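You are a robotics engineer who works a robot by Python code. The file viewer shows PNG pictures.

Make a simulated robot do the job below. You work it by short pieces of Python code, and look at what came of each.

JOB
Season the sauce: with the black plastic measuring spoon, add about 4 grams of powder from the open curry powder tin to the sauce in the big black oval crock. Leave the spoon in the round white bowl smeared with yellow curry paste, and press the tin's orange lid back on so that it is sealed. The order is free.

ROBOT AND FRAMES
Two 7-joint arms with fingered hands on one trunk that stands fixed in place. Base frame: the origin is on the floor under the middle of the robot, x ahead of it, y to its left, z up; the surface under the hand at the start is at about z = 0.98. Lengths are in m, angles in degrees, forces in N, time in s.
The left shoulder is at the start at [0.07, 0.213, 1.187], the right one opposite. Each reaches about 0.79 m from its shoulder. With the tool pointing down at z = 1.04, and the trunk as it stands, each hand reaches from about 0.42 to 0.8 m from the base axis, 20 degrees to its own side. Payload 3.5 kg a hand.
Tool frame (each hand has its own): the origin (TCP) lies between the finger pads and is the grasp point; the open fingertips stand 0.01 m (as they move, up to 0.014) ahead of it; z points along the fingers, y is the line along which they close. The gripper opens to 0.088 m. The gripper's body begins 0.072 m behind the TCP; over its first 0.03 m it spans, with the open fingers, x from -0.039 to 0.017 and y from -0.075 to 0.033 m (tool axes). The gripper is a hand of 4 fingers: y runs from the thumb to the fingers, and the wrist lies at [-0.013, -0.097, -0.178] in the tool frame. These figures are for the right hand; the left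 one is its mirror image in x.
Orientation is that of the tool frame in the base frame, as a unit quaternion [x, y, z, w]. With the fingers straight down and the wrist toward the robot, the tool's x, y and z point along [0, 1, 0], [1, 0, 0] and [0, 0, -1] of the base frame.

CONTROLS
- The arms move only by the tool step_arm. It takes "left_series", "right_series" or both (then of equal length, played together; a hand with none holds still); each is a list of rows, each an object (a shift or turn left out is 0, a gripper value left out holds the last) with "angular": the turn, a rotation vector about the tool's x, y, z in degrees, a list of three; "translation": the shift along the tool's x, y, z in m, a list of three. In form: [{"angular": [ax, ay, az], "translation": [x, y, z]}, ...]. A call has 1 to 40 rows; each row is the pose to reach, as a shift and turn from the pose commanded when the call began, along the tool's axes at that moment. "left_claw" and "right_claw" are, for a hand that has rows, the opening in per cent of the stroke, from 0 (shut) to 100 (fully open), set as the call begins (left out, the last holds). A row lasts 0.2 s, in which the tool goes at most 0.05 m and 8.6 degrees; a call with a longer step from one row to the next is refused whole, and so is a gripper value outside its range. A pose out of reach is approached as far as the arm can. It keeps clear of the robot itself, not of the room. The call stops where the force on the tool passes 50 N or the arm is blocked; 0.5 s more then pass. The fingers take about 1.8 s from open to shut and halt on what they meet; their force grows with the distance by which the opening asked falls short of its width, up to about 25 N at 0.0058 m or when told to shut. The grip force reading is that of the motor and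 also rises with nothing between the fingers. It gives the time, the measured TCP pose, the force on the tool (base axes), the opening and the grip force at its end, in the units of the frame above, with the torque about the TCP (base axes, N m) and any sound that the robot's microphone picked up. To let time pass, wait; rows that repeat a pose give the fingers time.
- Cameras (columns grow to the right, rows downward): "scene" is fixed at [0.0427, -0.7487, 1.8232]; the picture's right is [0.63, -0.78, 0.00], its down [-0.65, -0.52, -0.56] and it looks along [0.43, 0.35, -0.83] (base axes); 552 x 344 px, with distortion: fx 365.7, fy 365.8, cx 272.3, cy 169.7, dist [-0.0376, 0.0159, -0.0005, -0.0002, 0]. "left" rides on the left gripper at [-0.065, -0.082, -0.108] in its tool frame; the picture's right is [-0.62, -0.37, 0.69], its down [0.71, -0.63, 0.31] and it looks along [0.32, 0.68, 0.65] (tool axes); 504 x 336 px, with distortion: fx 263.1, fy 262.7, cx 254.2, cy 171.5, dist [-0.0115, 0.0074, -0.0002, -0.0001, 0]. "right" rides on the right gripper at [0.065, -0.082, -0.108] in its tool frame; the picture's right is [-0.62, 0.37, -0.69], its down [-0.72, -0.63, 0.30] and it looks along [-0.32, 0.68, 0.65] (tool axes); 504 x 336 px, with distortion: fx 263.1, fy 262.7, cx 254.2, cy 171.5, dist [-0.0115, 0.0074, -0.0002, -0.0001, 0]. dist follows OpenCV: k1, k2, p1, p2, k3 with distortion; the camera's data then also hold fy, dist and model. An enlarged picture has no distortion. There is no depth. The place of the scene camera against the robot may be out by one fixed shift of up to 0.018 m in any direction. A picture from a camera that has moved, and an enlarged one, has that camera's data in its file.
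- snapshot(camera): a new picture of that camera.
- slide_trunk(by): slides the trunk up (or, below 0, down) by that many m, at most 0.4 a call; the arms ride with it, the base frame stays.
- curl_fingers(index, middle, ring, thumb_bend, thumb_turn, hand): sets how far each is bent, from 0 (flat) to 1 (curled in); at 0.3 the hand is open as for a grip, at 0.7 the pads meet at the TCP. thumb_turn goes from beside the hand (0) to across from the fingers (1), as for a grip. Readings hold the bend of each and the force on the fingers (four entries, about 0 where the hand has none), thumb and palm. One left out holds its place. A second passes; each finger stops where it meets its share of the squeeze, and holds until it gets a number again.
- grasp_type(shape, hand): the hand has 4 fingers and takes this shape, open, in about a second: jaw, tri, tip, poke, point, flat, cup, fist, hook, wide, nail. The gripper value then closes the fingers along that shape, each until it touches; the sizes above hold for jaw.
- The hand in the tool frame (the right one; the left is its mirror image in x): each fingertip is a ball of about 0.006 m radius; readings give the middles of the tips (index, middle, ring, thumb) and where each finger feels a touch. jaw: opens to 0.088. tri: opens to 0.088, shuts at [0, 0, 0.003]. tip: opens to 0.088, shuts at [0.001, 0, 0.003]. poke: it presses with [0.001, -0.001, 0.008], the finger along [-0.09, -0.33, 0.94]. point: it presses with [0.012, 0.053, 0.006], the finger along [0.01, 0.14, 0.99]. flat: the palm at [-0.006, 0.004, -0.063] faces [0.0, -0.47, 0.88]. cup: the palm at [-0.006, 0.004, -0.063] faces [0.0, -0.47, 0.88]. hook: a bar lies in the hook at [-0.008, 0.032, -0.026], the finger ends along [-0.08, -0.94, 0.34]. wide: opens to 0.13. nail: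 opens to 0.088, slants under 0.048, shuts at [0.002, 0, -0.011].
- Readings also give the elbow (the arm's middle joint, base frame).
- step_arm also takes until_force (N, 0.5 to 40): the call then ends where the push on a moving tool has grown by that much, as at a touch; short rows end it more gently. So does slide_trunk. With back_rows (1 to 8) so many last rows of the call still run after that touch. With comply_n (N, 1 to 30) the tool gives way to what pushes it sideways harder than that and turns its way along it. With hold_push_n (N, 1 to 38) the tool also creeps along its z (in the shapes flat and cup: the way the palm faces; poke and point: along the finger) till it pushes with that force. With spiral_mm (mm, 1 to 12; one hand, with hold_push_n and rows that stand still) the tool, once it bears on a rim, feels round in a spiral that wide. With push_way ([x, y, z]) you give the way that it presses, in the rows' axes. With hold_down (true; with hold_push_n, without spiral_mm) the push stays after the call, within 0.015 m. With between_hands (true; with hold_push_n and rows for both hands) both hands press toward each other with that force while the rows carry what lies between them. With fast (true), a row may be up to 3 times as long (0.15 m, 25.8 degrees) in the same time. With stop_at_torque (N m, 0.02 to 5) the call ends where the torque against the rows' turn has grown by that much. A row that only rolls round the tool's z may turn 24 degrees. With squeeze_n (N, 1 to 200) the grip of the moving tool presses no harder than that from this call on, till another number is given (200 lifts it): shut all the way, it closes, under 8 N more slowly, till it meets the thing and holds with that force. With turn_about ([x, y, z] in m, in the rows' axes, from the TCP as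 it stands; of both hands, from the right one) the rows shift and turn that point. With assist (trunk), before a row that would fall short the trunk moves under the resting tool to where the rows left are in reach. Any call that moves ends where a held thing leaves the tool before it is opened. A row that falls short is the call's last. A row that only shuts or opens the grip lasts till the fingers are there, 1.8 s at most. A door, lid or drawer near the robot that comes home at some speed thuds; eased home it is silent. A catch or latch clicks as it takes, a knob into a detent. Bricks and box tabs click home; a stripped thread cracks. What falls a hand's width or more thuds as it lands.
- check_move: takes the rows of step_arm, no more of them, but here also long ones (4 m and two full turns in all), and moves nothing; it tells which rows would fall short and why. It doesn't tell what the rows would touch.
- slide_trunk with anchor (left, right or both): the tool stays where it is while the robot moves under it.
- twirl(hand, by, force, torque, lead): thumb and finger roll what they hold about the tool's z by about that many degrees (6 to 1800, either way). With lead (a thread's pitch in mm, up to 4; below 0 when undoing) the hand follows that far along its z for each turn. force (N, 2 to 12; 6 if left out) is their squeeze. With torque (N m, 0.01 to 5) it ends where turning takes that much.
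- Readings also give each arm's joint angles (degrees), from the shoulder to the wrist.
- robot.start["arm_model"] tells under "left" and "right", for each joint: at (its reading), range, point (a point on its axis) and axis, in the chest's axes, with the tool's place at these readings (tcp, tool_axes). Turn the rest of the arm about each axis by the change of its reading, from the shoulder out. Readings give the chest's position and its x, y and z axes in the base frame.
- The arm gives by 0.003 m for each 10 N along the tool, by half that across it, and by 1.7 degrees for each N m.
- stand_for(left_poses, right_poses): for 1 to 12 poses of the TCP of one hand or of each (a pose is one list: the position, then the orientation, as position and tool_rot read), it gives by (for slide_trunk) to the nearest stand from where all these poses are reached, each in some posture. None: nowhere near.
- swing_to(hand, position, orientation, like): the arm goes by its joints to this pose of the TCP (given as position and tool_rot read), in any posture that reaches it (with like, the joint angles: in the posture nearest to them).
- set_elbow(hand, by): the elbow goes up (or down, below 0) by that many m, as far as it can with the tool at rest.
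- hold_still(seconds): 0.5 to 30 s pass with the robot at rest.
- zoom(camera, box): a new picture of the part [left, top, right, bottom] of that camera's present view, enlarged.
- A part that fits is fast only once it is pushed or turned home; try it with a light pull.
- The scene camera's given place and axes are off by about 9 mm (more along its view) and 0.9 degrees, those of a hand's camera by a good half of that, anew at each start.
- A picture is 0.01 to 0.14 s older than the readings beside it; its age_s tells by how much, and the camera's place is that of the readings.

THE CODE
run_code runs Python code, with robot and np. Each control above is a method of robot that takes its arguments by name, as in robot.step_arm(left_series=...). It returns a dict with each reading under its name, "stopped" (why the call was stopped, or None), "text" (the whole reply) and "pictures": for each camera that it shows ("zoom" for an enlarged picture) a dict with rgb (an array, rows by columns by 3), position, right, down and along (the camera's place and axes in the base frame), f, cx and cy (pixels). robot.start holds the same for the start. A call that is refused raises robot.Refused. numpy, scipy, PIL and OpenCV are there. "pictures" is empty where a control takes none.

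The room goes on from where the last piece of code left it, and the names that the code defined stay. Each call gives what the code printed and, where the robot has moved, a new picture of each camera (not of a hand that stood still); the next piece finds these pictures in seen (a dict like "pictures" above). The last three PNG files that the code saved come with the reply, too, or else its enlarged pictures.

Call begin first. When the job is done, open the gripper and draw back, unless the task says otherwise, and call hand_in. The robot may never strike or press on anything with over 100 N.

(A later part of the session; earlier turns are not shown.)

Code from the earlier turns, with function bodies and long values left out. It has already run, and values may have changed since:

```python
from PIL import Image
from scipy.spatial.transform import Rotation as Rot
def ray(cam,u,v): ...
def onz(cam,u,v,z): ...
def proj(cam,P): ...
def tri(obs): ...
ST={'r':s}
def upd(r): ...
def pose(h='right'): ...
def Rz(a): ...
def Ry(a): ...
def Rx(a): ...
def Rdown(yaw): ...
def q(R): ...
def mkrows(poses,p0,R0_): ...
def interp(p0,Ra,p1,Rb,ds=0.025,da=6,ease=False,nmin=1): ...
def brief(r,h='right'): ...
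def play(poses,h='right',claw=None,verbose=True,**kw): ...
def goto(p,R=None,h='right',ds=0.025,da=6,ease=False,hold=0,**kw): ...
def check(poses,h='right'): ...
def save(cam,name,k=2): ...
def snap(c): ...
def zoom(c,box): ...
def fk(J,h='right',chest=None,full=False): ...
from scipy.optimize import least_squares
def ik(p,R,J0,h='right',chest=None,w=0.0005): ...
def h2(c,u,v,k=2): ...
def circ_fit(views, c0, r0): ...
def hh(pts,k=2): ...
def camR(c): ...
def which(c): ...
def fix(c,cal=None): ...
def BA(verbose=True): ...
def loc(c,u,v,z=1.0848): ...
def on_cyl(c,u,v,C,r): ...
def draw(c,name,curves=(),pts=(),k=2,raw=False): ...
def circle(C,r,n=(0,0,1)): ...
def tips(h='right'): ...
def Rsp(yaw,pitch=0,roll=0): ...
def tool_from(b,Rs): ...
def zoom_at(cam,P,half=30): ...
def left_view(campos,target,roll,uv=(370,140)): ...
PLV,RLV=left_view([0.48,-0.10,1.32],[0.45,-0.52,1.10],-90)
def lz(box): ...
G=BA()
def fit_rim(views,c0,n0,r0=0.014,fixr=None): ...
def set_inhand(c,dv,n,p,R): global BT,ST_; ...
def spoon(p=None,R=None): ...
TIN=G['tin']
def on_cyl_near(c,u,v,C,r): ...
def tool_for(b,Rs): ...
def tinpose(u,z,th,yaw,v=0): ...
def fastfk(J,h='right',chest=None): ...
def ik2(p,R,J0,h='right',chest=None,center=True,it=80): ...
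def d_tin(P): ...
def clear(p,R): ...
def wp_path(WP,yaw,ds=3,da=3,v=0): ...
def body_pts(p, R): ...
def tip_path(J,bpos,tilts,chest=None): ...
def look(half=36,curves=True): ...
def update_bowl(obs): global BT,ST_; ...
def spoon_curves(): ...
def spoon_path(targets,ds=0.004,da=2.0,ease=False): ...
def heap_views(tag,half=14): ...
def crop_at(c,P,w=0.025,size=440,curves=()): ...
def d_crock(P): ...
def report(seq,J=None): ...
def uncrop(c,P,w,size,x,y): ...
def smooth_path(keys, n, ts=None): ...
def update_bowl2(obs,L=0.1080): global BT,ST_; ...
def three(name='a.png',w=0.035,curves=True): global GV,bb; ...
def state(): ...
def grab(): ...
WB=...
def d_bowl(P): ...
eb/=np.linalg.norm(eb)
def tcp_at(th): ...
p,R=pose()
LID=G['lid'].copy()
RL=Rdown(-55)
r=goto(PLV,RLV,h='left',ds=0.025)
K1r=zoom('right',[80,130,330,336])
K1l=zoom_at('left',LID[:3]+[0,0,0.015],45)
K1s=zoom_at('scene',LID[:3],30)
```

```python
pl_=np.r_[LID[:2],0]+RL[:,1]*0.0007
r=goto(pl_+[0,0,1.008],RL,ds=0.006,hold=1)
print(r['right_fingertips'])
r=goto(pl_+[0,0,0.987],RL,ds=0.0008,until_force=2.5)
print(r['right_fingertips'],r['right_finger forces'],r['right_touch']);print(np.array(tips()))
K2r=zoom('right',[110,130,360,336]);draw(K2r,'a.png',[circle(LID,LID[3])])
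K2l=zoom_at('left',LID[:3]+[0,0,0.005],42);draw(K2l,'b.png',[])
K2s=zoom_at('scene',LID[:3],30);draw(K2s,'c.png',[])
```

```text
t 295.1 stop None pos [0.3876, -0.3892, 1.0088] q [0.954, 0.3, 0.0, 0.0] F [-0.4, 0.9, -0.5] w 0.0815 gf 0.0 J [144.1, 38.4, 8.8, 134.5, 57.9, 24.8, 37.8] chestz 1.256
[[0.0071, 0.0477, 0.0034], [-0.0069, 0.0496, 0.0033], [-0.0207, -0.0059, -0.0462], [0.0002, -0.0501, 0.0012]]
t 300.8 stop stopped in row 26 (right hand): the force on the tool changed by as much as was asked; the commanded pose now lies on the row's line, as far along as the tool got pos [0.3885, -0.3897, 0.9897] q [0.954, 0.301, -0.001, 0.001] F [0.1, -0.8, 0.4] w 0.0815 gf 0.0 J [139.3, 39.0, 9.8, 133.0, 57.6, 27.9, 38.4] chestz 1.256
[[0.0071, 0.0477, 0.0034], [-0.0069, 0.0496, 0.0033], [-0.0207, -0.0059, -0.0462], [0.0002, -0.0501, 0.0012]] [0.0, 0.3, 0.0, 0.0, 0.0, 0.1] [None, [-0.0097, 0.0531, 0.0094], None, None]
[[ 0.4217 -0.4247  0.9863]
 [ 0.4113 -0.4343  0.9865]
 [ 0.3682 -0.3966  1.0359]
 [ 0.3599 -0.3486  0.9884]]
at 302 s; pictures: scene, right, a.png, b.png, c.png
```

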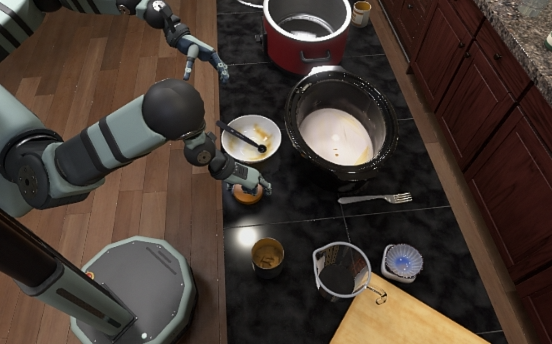

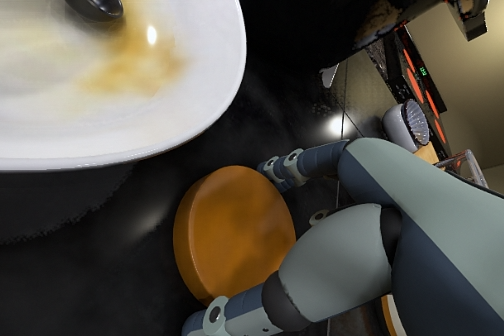

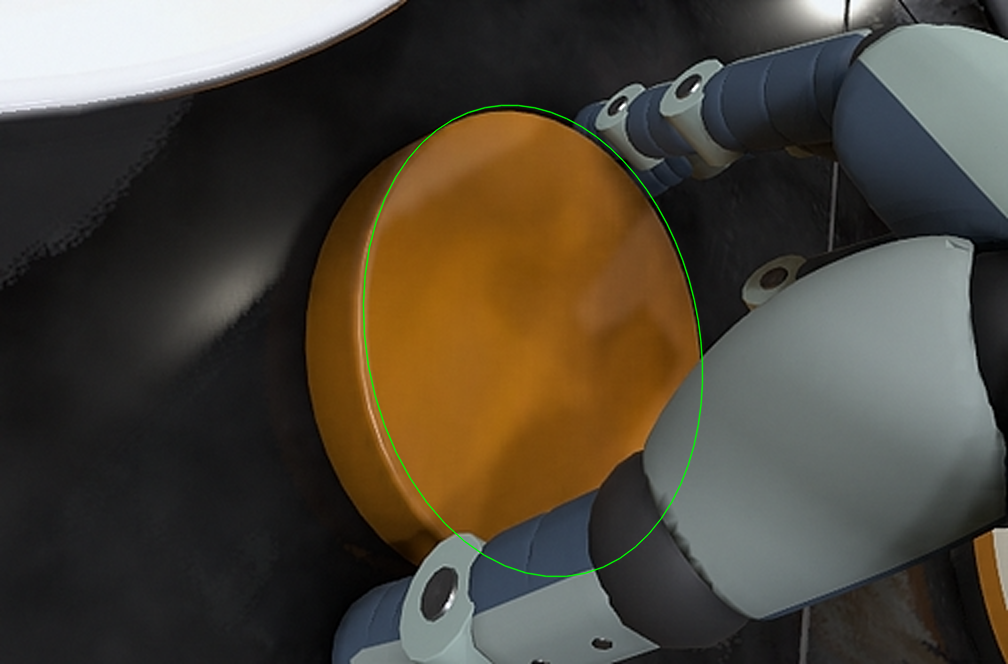

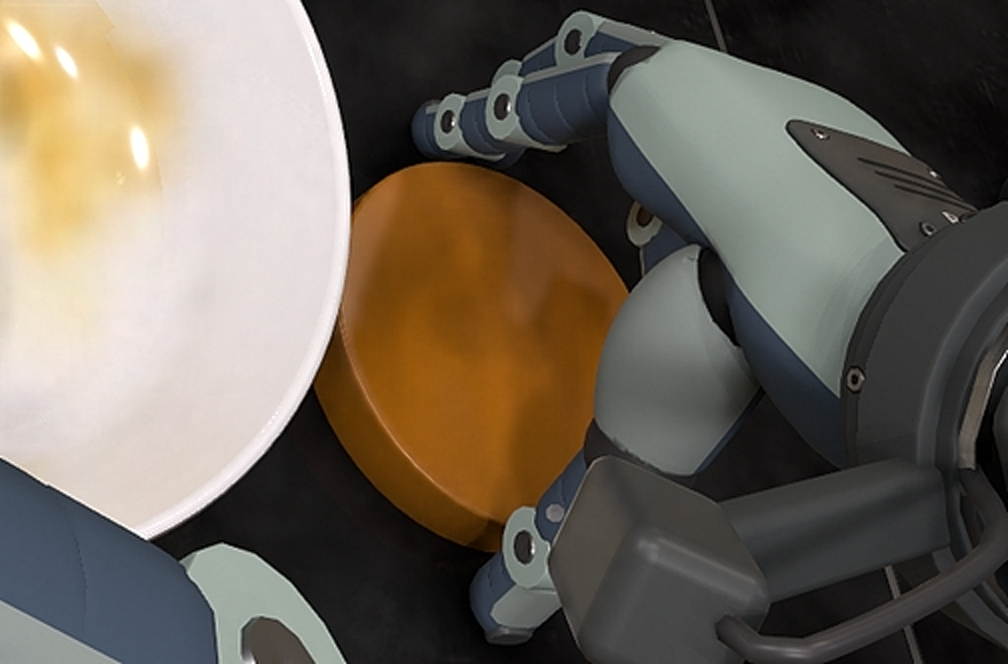

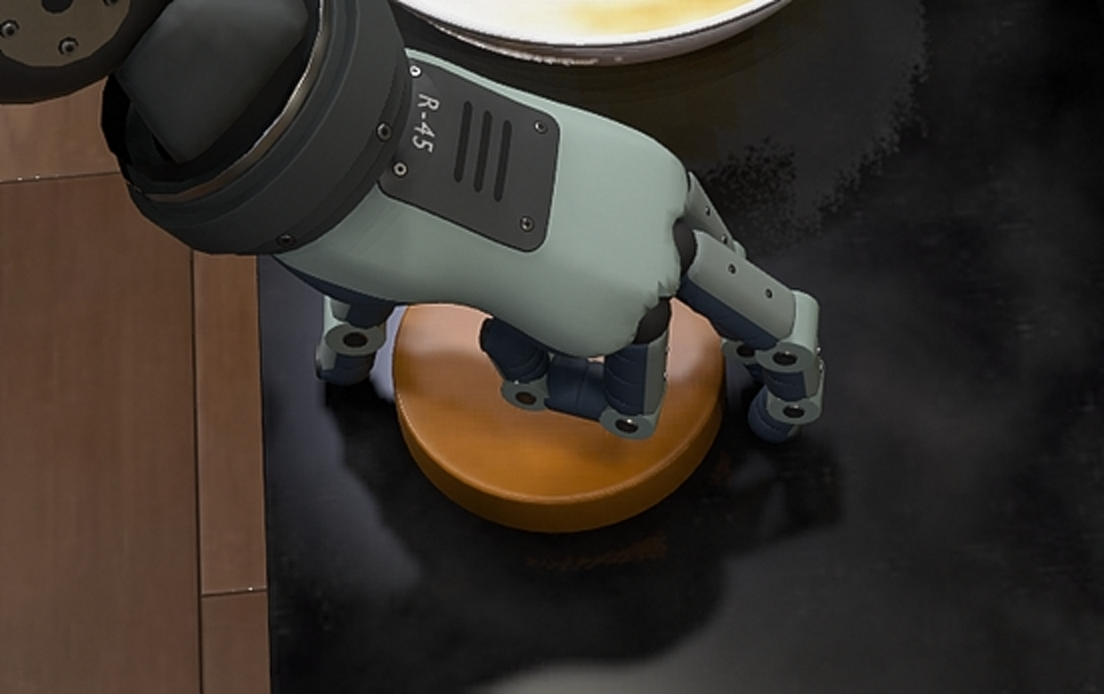

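```python
p,R=pose()
r=play([(p+[0,0,0.0012],R)]*2)
p,R=pose()
r=play([(p,R)]*7,claw=0,squeeze_n=10);print(r['right_fingertips'],r['right_finger forces'],r['right_touch'])
pG,RG2=pose()
K3s=zoom_at('scene',LID[:3],30);draw(K3s,'c.png',[circle(LID,LID[3])])
K3r=zoom('right',[110,130,360,336])
r=goto(pG+[0,0,0.02],RG2,ds=0.004,hold=1);print(r['right_fingertips'],r['right_finger forces'],r['right_touch'])
K4r=zoom('right',[110,130,360,336]);Image.fromarray(np.hstack([K3r['rgb'],K4r['rgb']])).save('a.png')
K4l=zoom_at('left',LID[:3]+[0,0,0.015],42);draw(K4l,'b.png',[])
```

```text
t 304.1 stop None pos [0.3894, -0.3887, 0.9908] q [0.954, 0.301, -0.001, 0.001] F [0.1, 0.9, 0.1] w 0.081 gf 0.0 J [139.5, 38.9, 9.9, 133.0, 57.7, 27.6, 38.3] chestz 1.256
t 306.0 stop None pos [0.3894, -0.3888, 0.9909] q [0.954, 0.301, -0.001, 0.0] F [0.4, 0.8, 0.6] w 0.0741 gf 9.6 J [139.6, 39.0, 9.9, 133.0, 57.7, 27.6, 38.3] chestz 1.256
[[0.0061, 0.0443, 0.0038], [-0.0065, 0.0424, 0.0031], [-0.0203, -0.0056, -0.0518], [-0.0001, -0.0418, 0.0028]] [3.3, 5.4, 0.0, 0.0, 8.4, 0.0] [[0.0066, 0.0388, -0.0034], [-0.0063, 0.0393, 0.0027], None, [0.0012, -0.0376, 0.0006]]
t 307.4 stop None pos [0.3893, -0.3904, 1.01] q [0.954, 0.301, -0.001, 0.001] F [0.4, -1.1, -0.6] w 0.0741 gf 9.6 J [144.5, 39.1, 9.3, 134.1, 58.6, 24.4, 37.0] chestz 1.256
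[[0.0061, 0.0443, 0.0038], [-0.0065, 0.0424, 0.0031], [-0.0213, -0.0039, -0.0547], [-0.0001, -0.0418, 0.0028]] [3.2, 5.4, 0.0, 0.0, 8.5, 0.0] [[0.0058, 0.0389, -0.0046], [-0.0062, 0.0388, 0.0035], None, [0.0014, -0.0383, 0.0011]]
at 307 s; pictures: scene, right, c.png, a.png, b.png
```

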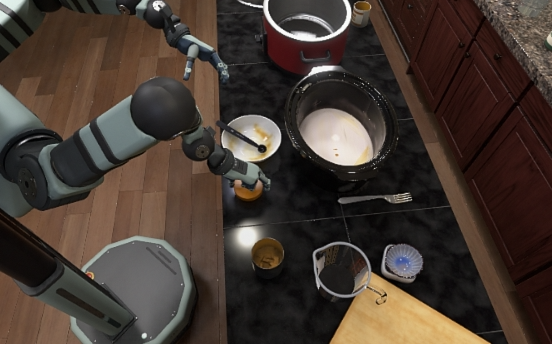

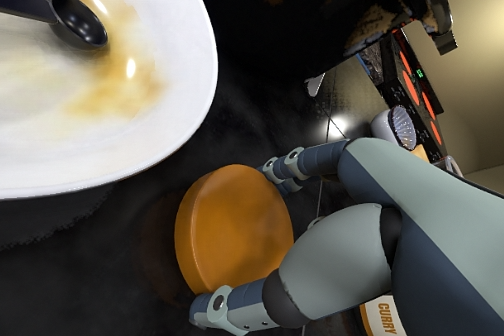

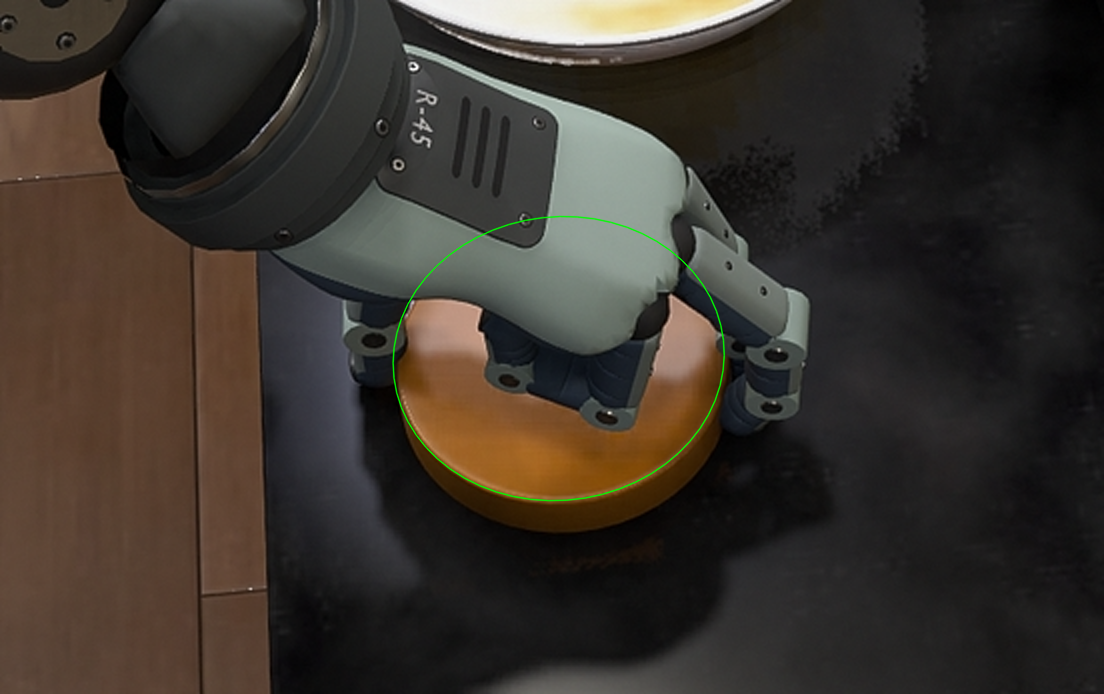

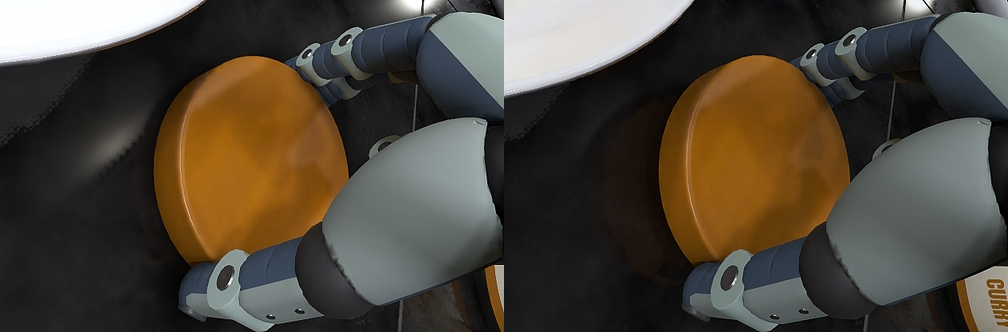

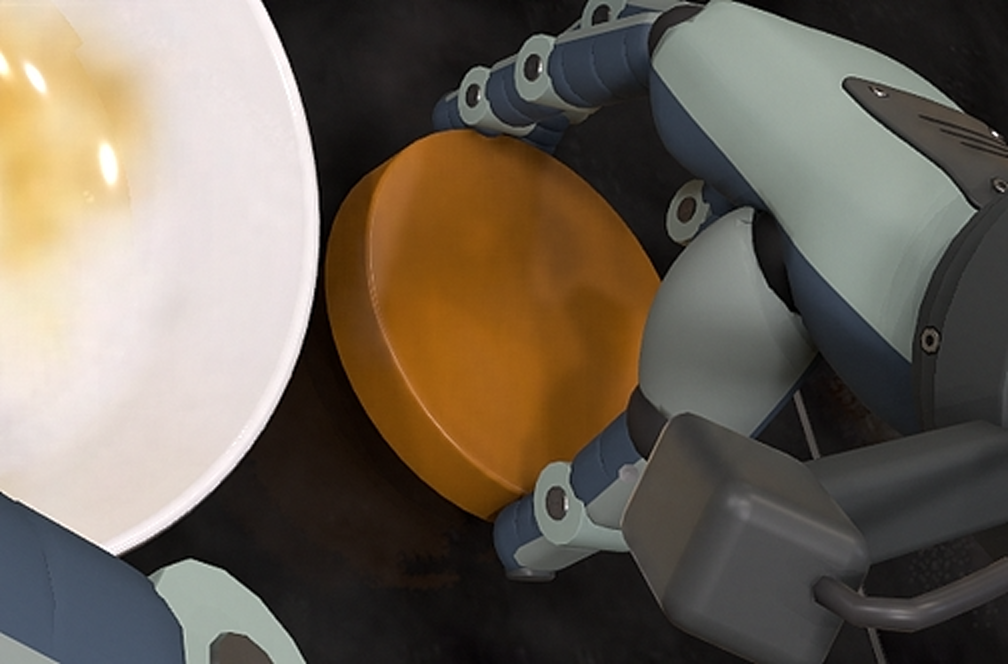

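```python
LT=RG2.T@(np.r_[LID[:2],0.9945]-pG);print(LT)
r=goto(pG+[0,0,0.095],RG2,ds=0.012,ease=True)
tgt=np.r_[TIN[:2],1.0]-RG2@LT
r=goto([tgt[0],tgt[1],1.086],RG2,ds=0.015,ease=True)
r=goto([tgt[0],tgt[1],1.068],RG2,ds=0.004,hold=2);print(r['right_finger forces'],r['right_touch'])
def lidviews():
    p,R=pose();c=p+R@LT
    cv=[circle(c,0.0381,-R[:,2]),circle(TIN,TIN[3])]
    global Mr,Ml,Ms
    Mr=zoom('right',[90,140,330,336]);draw(Mr,'a.png',[])
    Ml=zoom_at('left',c-[0,0,0.025],40);draw(Ml,'b.png',[])
    Ms=zoom_at('scene',c-[0,0,0.02],30);draw(Ms,'c.png',[])
lidviews()
```

```text
[-0.0009 -0.0006 -0.0036]
t 309.6 stop None pos [0.3886, -0.3878, 1.0861] q [0.954, 0.301, -0.001, 0.0] F [0.1, 0.1, -0.2] w 0.0741 gf 9.8 J [161.6, 37.6, 9.1, 136.3, 62.0, 10.4, 32.3] chestz 1.256
t 315.7 stop None pos [0.2716, -0.5554, 1.0858] q [0.954, 0.301, -0.001, -0.001] F [-0.3, 0.0, -0.6] w 0.0737 gf 9.8 J [153.4, 14.7, -71.8, 130.1, -26.7, 11.3, -5.3] chestz 1.2561
t 317.3 stop None pos [0.2692, -0.5545, 1.0677] q [0.954, 0.301, -0.001, -0.001] F [-0.2, 0.6, -0.1] w 0.0743 gf 9.6 J [151.9, 17.4, -70.6, 130.5, -26.5, 14.8, -6.0] chestz 1.2571
[3.1, 5.8, 0.0, 0.0, 8.7, 0.1] [[0.0056, 0.0382, -0.0026], [-0.0067, 0.0392, 0.003], None, [-0.0001, -0.0374, 0.0013]]
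at 317 s; pictures: scene, right, a.png, b.png, c.png
```

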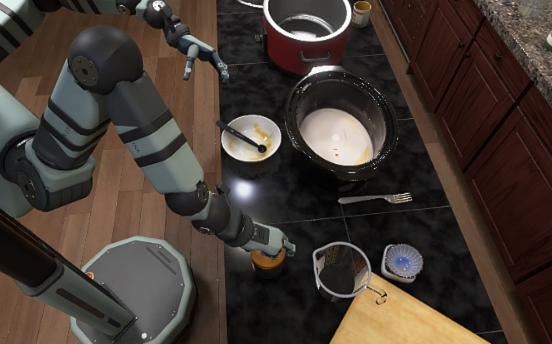

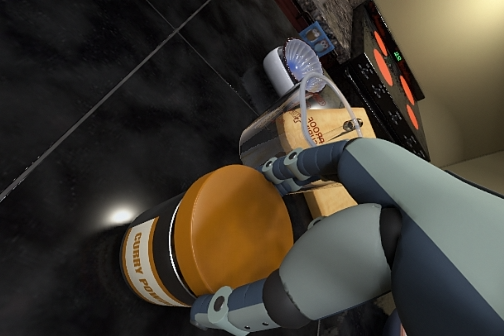

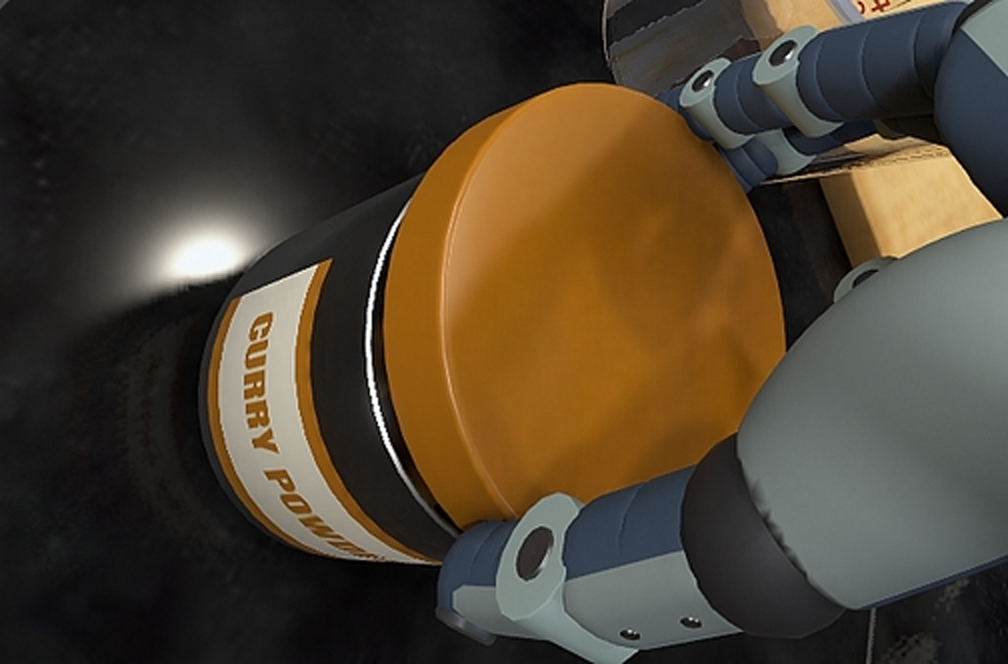

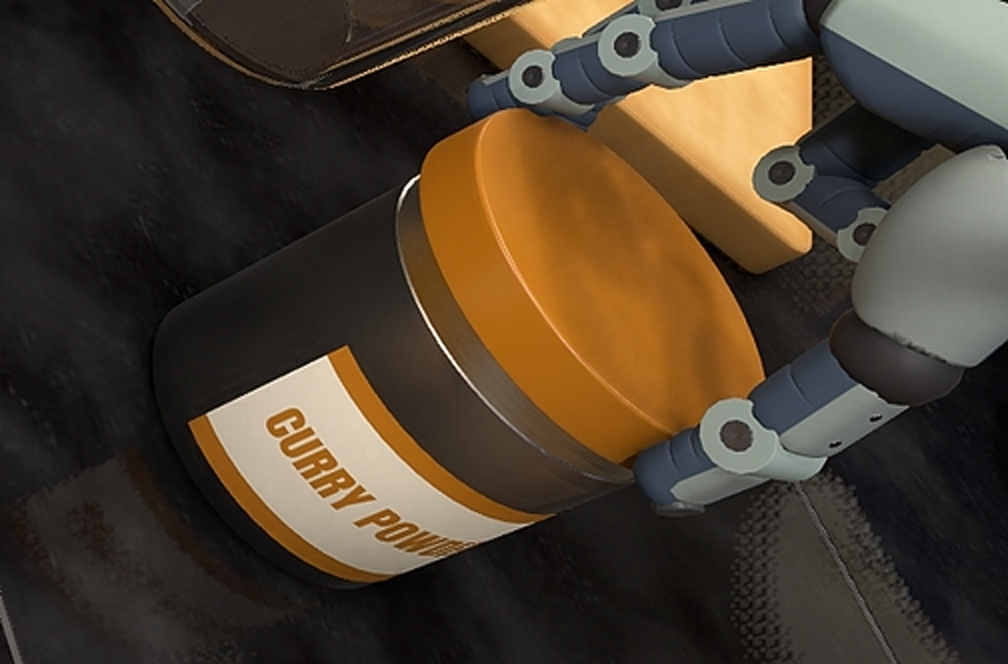

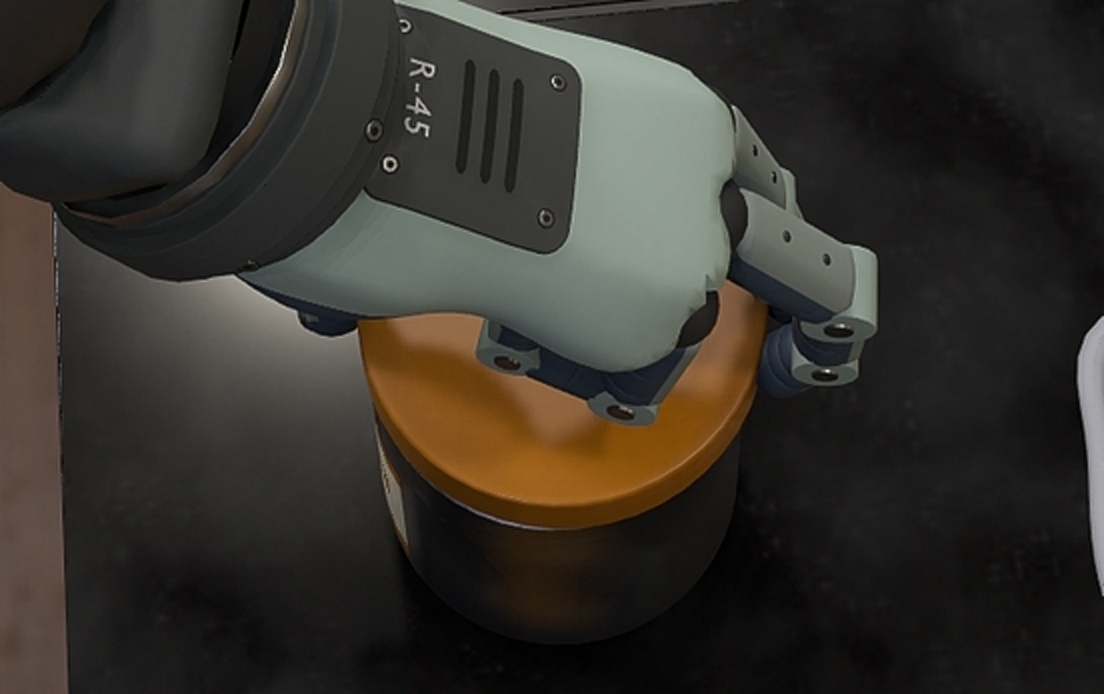

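```python
def cdist(c,C,pts,off):
    uv=proj(c,C)+off;A=uv[:-1];B=uv[1:];o=[]
    for P in pts:
        P=np.array(P);s_=np.clip(((P-A)*(B-A)).sum(1)/((B-A)**2).sum(1),0,1)
        dv=A+(B-A)*s_[:,None]-P;dd=np.linalg.norm(dv,axis=1);i=dd.argmin();t=B[i]-A[i]
        o.append(dd[i]*np.sign(t[0]*dv[i,1]-t[1]*dv[i,0]))
    return o
def circ(C,r,n):
    n=np.array(n,float)/np.linalg.norm(n);a=np.cross(n,[1,0,0]);a/=np.linalg.norm(a);b=np.cross(n,a)
    t=np.linspace(0,2*np.pi,241); return np.array(C)[:3]+r*(np.outer(np.cos(t),a)+np.outer(np.sin(t),b))
def fit_lid(V,c0):
    F=[fix(v['c']) for v in V]
    def f(x):
        n=np.array([x[3],x[4],1]);n/=np.linalg.norm(n);o=[]
        for i,v in enumerate(V):
            off=x[7+2*i:9+2*i];c=F[i]
            o+=cdist(c,circ(x[:3],x[6]-0.0003,n),hh(v.get('top',[])),off)
            o+=cdist(c,circ(x[:3]-n*x[5],x[6],n),hh(v.get('bot',[])),off)
            o+=cdist(c,circ(TIN,TIN[3],[0,0,1]),hh(v.get('rim',[])),off)
            o+=cdist(c,circ(np.r_[TIN[:2],0.9832],0.036,[0,0,1]),hh(v.get('base',[])),off)
            for nm,uv in v.get('pts',{}).items(): o+=list(proj(c,G[nm])[0]+off-np.array(hh([uv])[0]))
            o+=list(off*0.05)
        o+=[(x[5]-0.0135)*500,(x[6]-0.0381)*1000]
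        return o
    o=least_squares(f,np.r_[c0,0,0,0.0135,0.0381,np.zeros(2*len(V))],x_scale=[.001]*3+[.02]*2+[.001]*2+[1]*(2*len(V)))
    x=o.x;print('lid top - tin rim mm',((x[:3]-TIN[:3])*1000).round(2),'tilt deg',np.degrees(x[3:5]).round(2),'h',x[5].round(4),'r',x[6].round(4),'off',x[7:].round(1),'rms',np.sqrt(np.mean(np.square(o.fun))).round(2))
    return x
V=[dict(c=Mr,rim=[(403,213),(385,250),(372,300),(369,350),(377,410),(400,465),(440,520)],bot=[(400,225),(386,290),(384,350),(395,410),(420,470),(455,520)],top=[(560,87),(585,82),(650,96),(710,140),(760,220),(783,310),(443,270),(441,340),(458,420),(498,500)],pts={'lab1':(331,259),'lab2':(232,299)}),
dict(c=Ml,rim=[(417,177),(400,205),(399,240),(412,290),(450,360),(500,413),(560,460),(610,480)],bot=[(421,175),(425,220),(445,280),(490,350),(550,415),(610,455)],top=[(515,108),(600,140),(680,215),(740,300),(763,370),(476,150),(490,215),(538,305),(598,375),(658,425)],pts={'lab1':(347,345),'lab2':(188,423)}),
dict(c=Ms,top=[(360,330),(385,400),(440,462),(510,497),(560,503),(640,488),(710,440),(755,375)],bot=[(372,395),(420,468),(490,515),(555,528),(630,516),(700,474),(745,415)],base=[(410,565),(470,622),(555,645),(640,625),(710,565)],rim=[(480,515),(520,526)])]
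p,R=pose();X=fit_lid(V,p+R@LT+[0,0,0.002])
```

```text
lid top - tin rim mm [ 1.1  -0.47 21.81] tilt deg [-1.84 -1.38] h 0.0132 r 0.0384 off [ 1.  -1.8  3.2 -2.8 -0.4  0.7] rms 0.64
at 317 s; pictures: none, as the robot has not moved
```

```python
p,R=pose()
n=np.array([X[3],X[4],1]);n/=np.linalg.norm(n)
ctop=X[:3].copy()
Rc=Rot.align_vectors([[0,0,1.]],[n])[0].as_matrix()
LT2=R.T@(ctop-p)
R2=Rc@R
p2=np.r_[TIN[:2],ctop[2]-0.005]-R2@LT2
r=goto(p2,R2,ds=0.0015,da=0.8,hold=2)
p,R=pose();print('err',(p-p2)*1000)
lidviews()
```

```text
t 318.7 stop None pos [0.2662, -0.5533, 1.0613] q [0.954, 0.3, -0.022, 0.005] F [-1.0, 0.6, -0.2] w 0.074 gf 9.9 J [149.6, 16.6, -69.0, 131.1, -24.7, 16.4, -4.9] chestz 1.2571
err [-1.7344  0.8584 -1.4021]
at 319 s; pictures: scene, right, a.png, b.png, c.png
```

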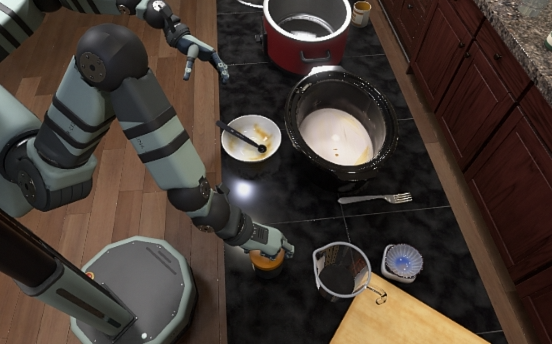

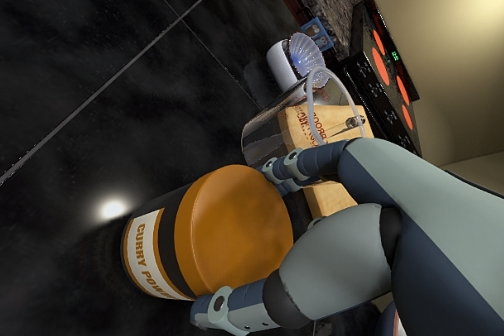

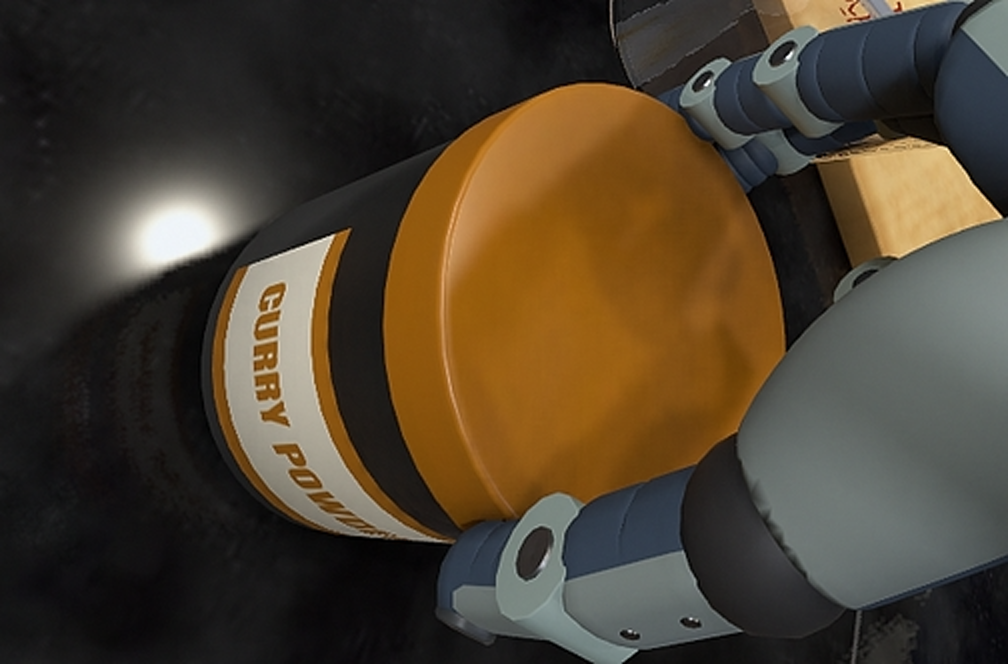

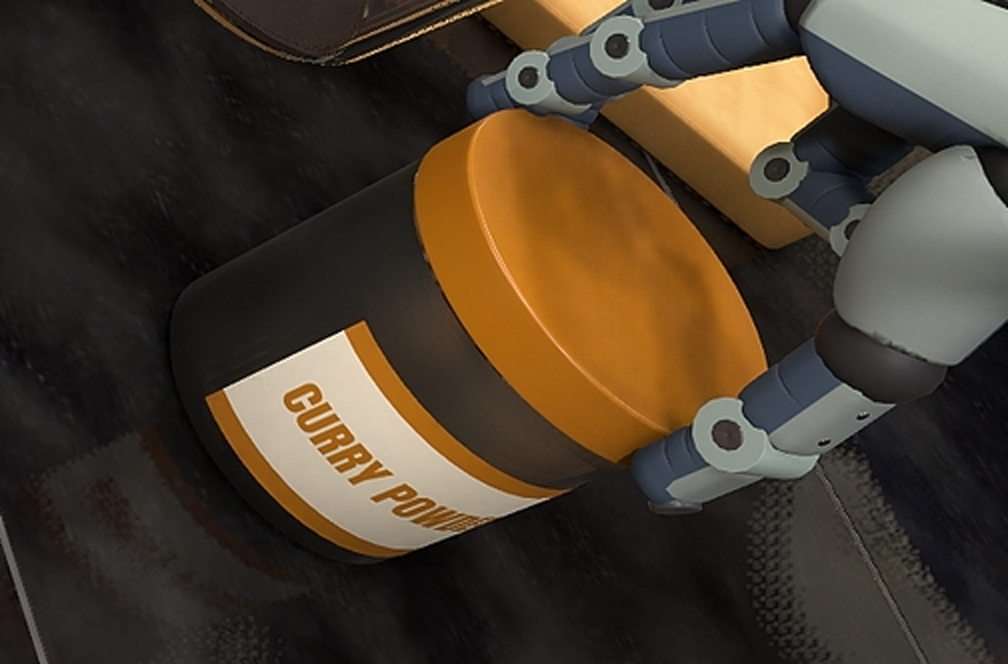

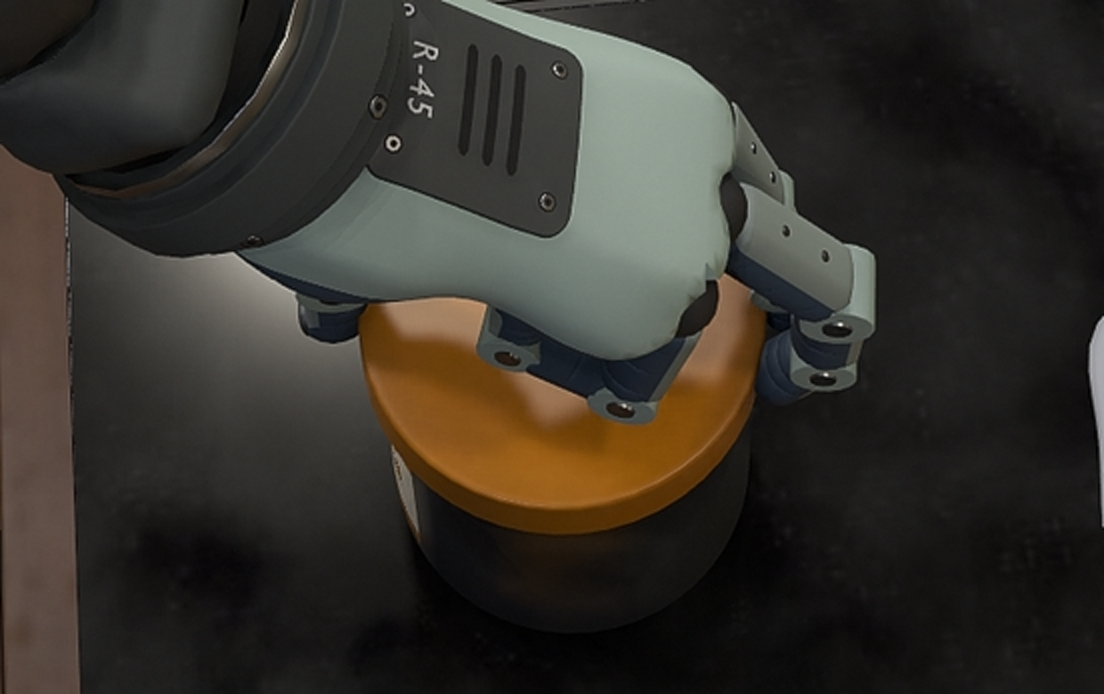

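```python
V=[dict(c=Mr,bot=[(400,225),(386,290),(384,350),(395,410),(420,470),(455,520)],top=[(560,87),(585,82),(650,96),(710,140),(760,220),(783,310),(443,270),(441,340),(458,420),(498,500)],pts={'lab1':(351,229),'lab2':(236,268)},base=[(203,375),(212,430),(238,480)]),
dict(c=Ml,bot=[(416,175),(419,220),(438,280),(482,350),(542,413),(605,457)],top=[(512,108),(600,138),(680,208),(742,295),(765,365),(468,160),(483,220),(530,305),(590,375),(652,425)],pts={'lab1':(364,321),'lab2':(205,398)},base=[(171,350),(185,415),(230,485),(300,543),(350,562)]),
dict(c=Ms,top=[(360,335),(385,405),(440,467),(510,502),(560,508),(640,493),(710,443),(753,380)],bot=[(372,400),(420,473),(490,521),(557,534),(630,522),(700,478),(743,420)],base=[(422,553),(482,610),(567,633),(652,613),(722,553)])]
p,R=pose();X=fit_lid(V,p+R@LT2)
```

```text
lid top - tin rim mm [-1.35  0.76 15.8 ] tilt deg [-0.26 -0.24] h 0.0132 r 0.0384 off [-0.5 -1.4  2.5 -2.6 -0.1  0.8] rms 0.63
at 319 s; pictures: none, as the robot has not moved
```

```python
p,R=pose()
dxy=-(X[:2]-TIN[:2])*0.85
ps=[(p+np.r_[dxy,0],R)]*3+[(p+np.r_[dxy,-0.0006*i],R) for i in range(1,29)]
r=play(ps,until_force=4)
print(r['right_finger forces'],r['right_touch'],r['right_moment'],(pose()[0]-p)*1000);print([l for l in r['text'].split('\n') if not l.startswith(('left_','right_','chest','trunk','time'))])
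lidviews()
```

```text
t 325.4 stop stopped in row 31 (right hand): the force on the tool changed by as much as was asked; the commanded pose now lies on the row's line, as far along as the tool got pos [0.268, -0.5551, 1.0498] q [0.954, 0.3, -0.022, 0.006] F [-0.1, -0.8, 0.1] w 0.0742 gf 9.8 J [148.0, 18.5, -67.5, 130.6, -24.3, 18.7, -4.6] chestz 1.2571
[3.3, 5.0, 0.0, 0.0, 7.8, 0.0] [[0.0056, 0.0376, -0.0037], [-0.0059, 0.038, 0.0035], None, [0.0011, -0.0381, 0.0011]] [-0.02, 0.01, -0.01] [  1.8  -1.8 -11.5]
["right joints allow a turn about the tool's z of: [220.0, -220.0]", "stopped in row 31 (right hand): the force on the tool changed by as much as was asked; the commanded pose now lies on the row's line, as far along as the tool got"]
at 325 s; pictures: scene, right, a.png, b.png, c.png
```

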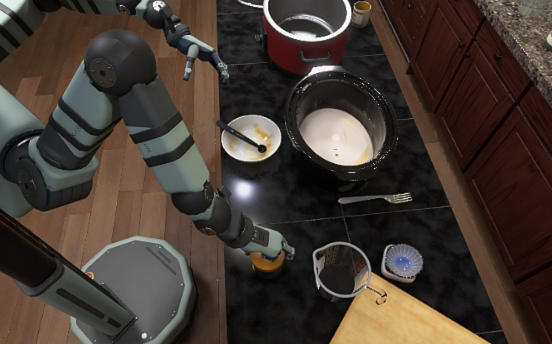

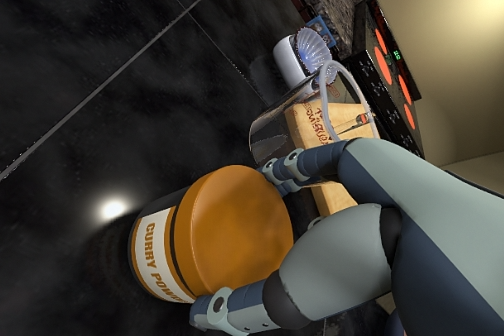

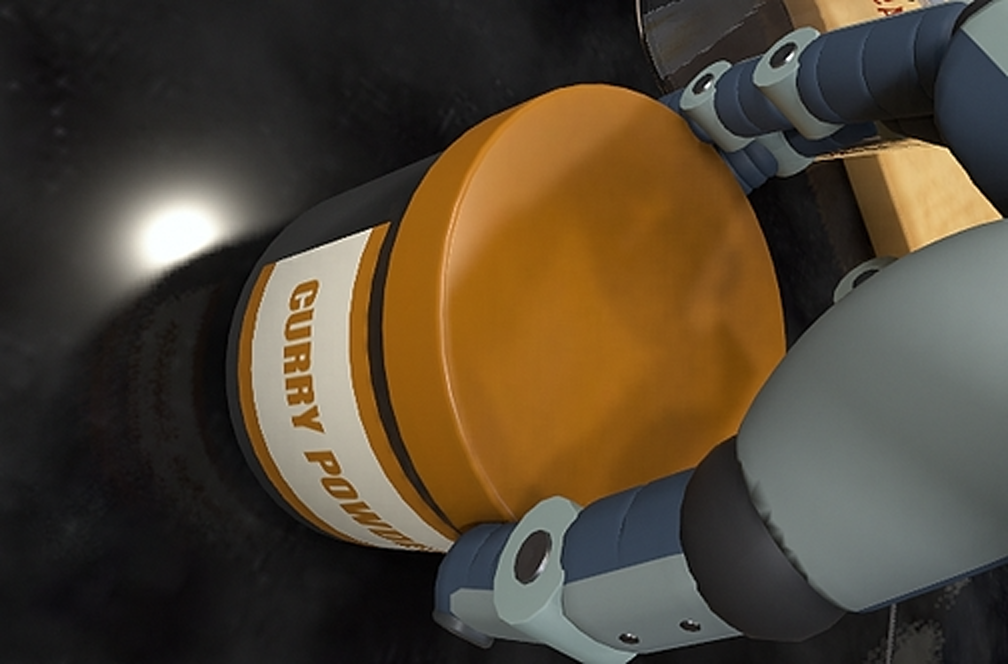

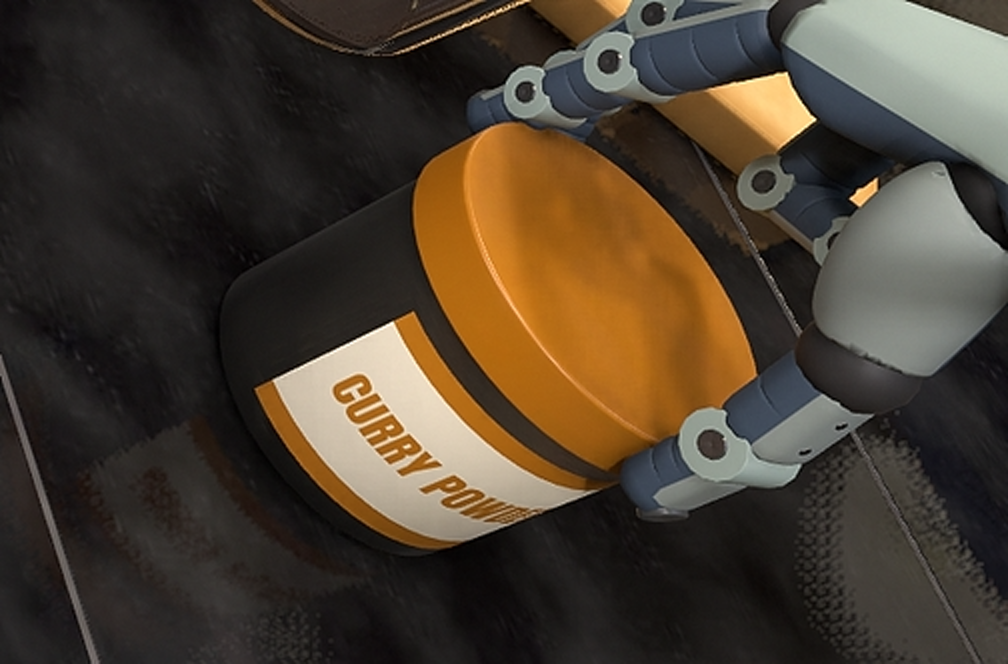

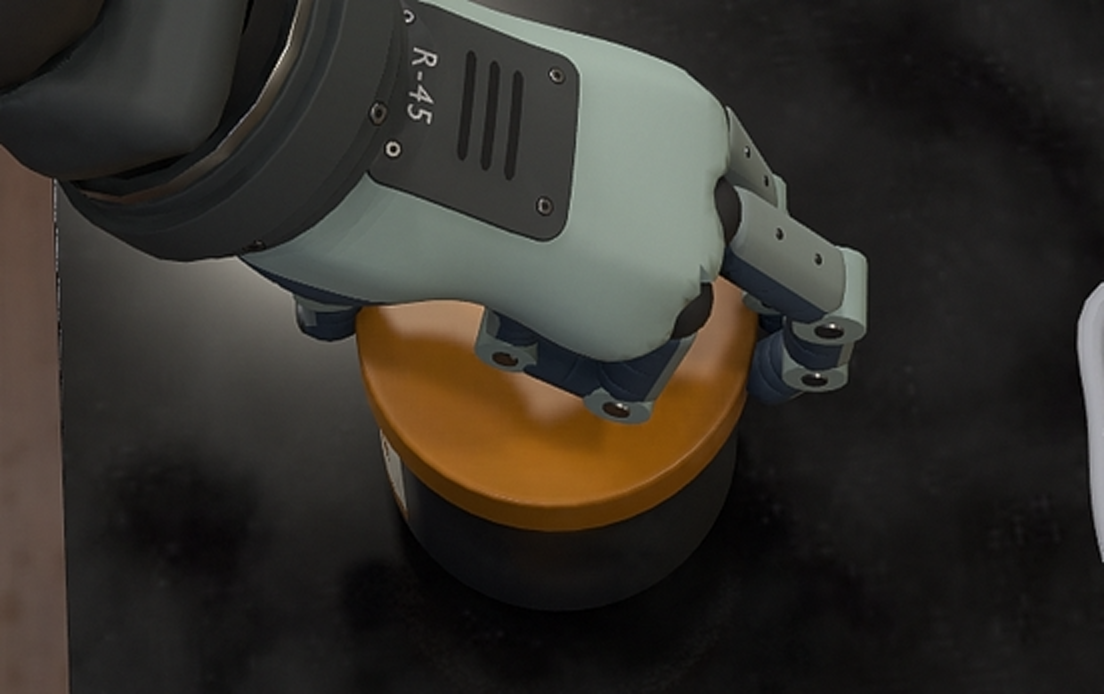

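```python
p,R=pose()
r=play([(p,R)]*6,claw=100);print(r['right_finger forces'],r['right_fingertips'])
r=goto(p+[0,0,0.06],R,ds=0.008,ease=True)
r=upd(robot.grasp_type(shape='poke',hand='right'));print(r['right_fingertips'],r['right_bend'])
def seatviews(tag):
    c=np.r_[TIN[:2],1.03]
    l=zoom_at('left',c,32);sc=zoom_at('scene',c,28)
    return l,sc
N0l,N0s=seatviews('0');save(N0l,'a.png',2);save(N0s,'b.png',2)
```

```text
t 328.1 stop None pos [0.268, -0.5552, 1.0496] q [0.954, 0.3, -0.022, 0.005] F [1.0, 0.4, 0.3] w 0.0872 gf 0.1 J [148.0, 18.5, -67.5, 130.6, -24.4, 18.7, -4.6] chestz 1.2571
[0.0, 0.0, 0.0, 0.0, 0.0, 0.1] [[0.0071, 0.0484, 0.0029], [-0.0066, 0.0501, 0.0031], [-0.0203, -0.0059, -0.0455], [0.0, -0.0499, 0.0009]]
t 330.8 stop None pos [0.2689, -0.5535, 1.1083] q [0.954, 0.3, -0.022, 0.005] F [-0.3, -1.1, 0.2] w 0.0872 gf 0.2 J [154.5, 9.8, -72.6, 130.5, -25.0, 7.2, -4.3] chestz 1.2571
[[0.0015, 0.0042, 0.0039], [-0.0078, -0.0025, -0.0347], [-0.0213, -0.0058, -0.0418], [0.0118, 0.002, -0.0319]] [0.67, 0.9, 0.91, 1.0, 0.9]
at 332 s; pictures: scene, right, a.png, b.png
```

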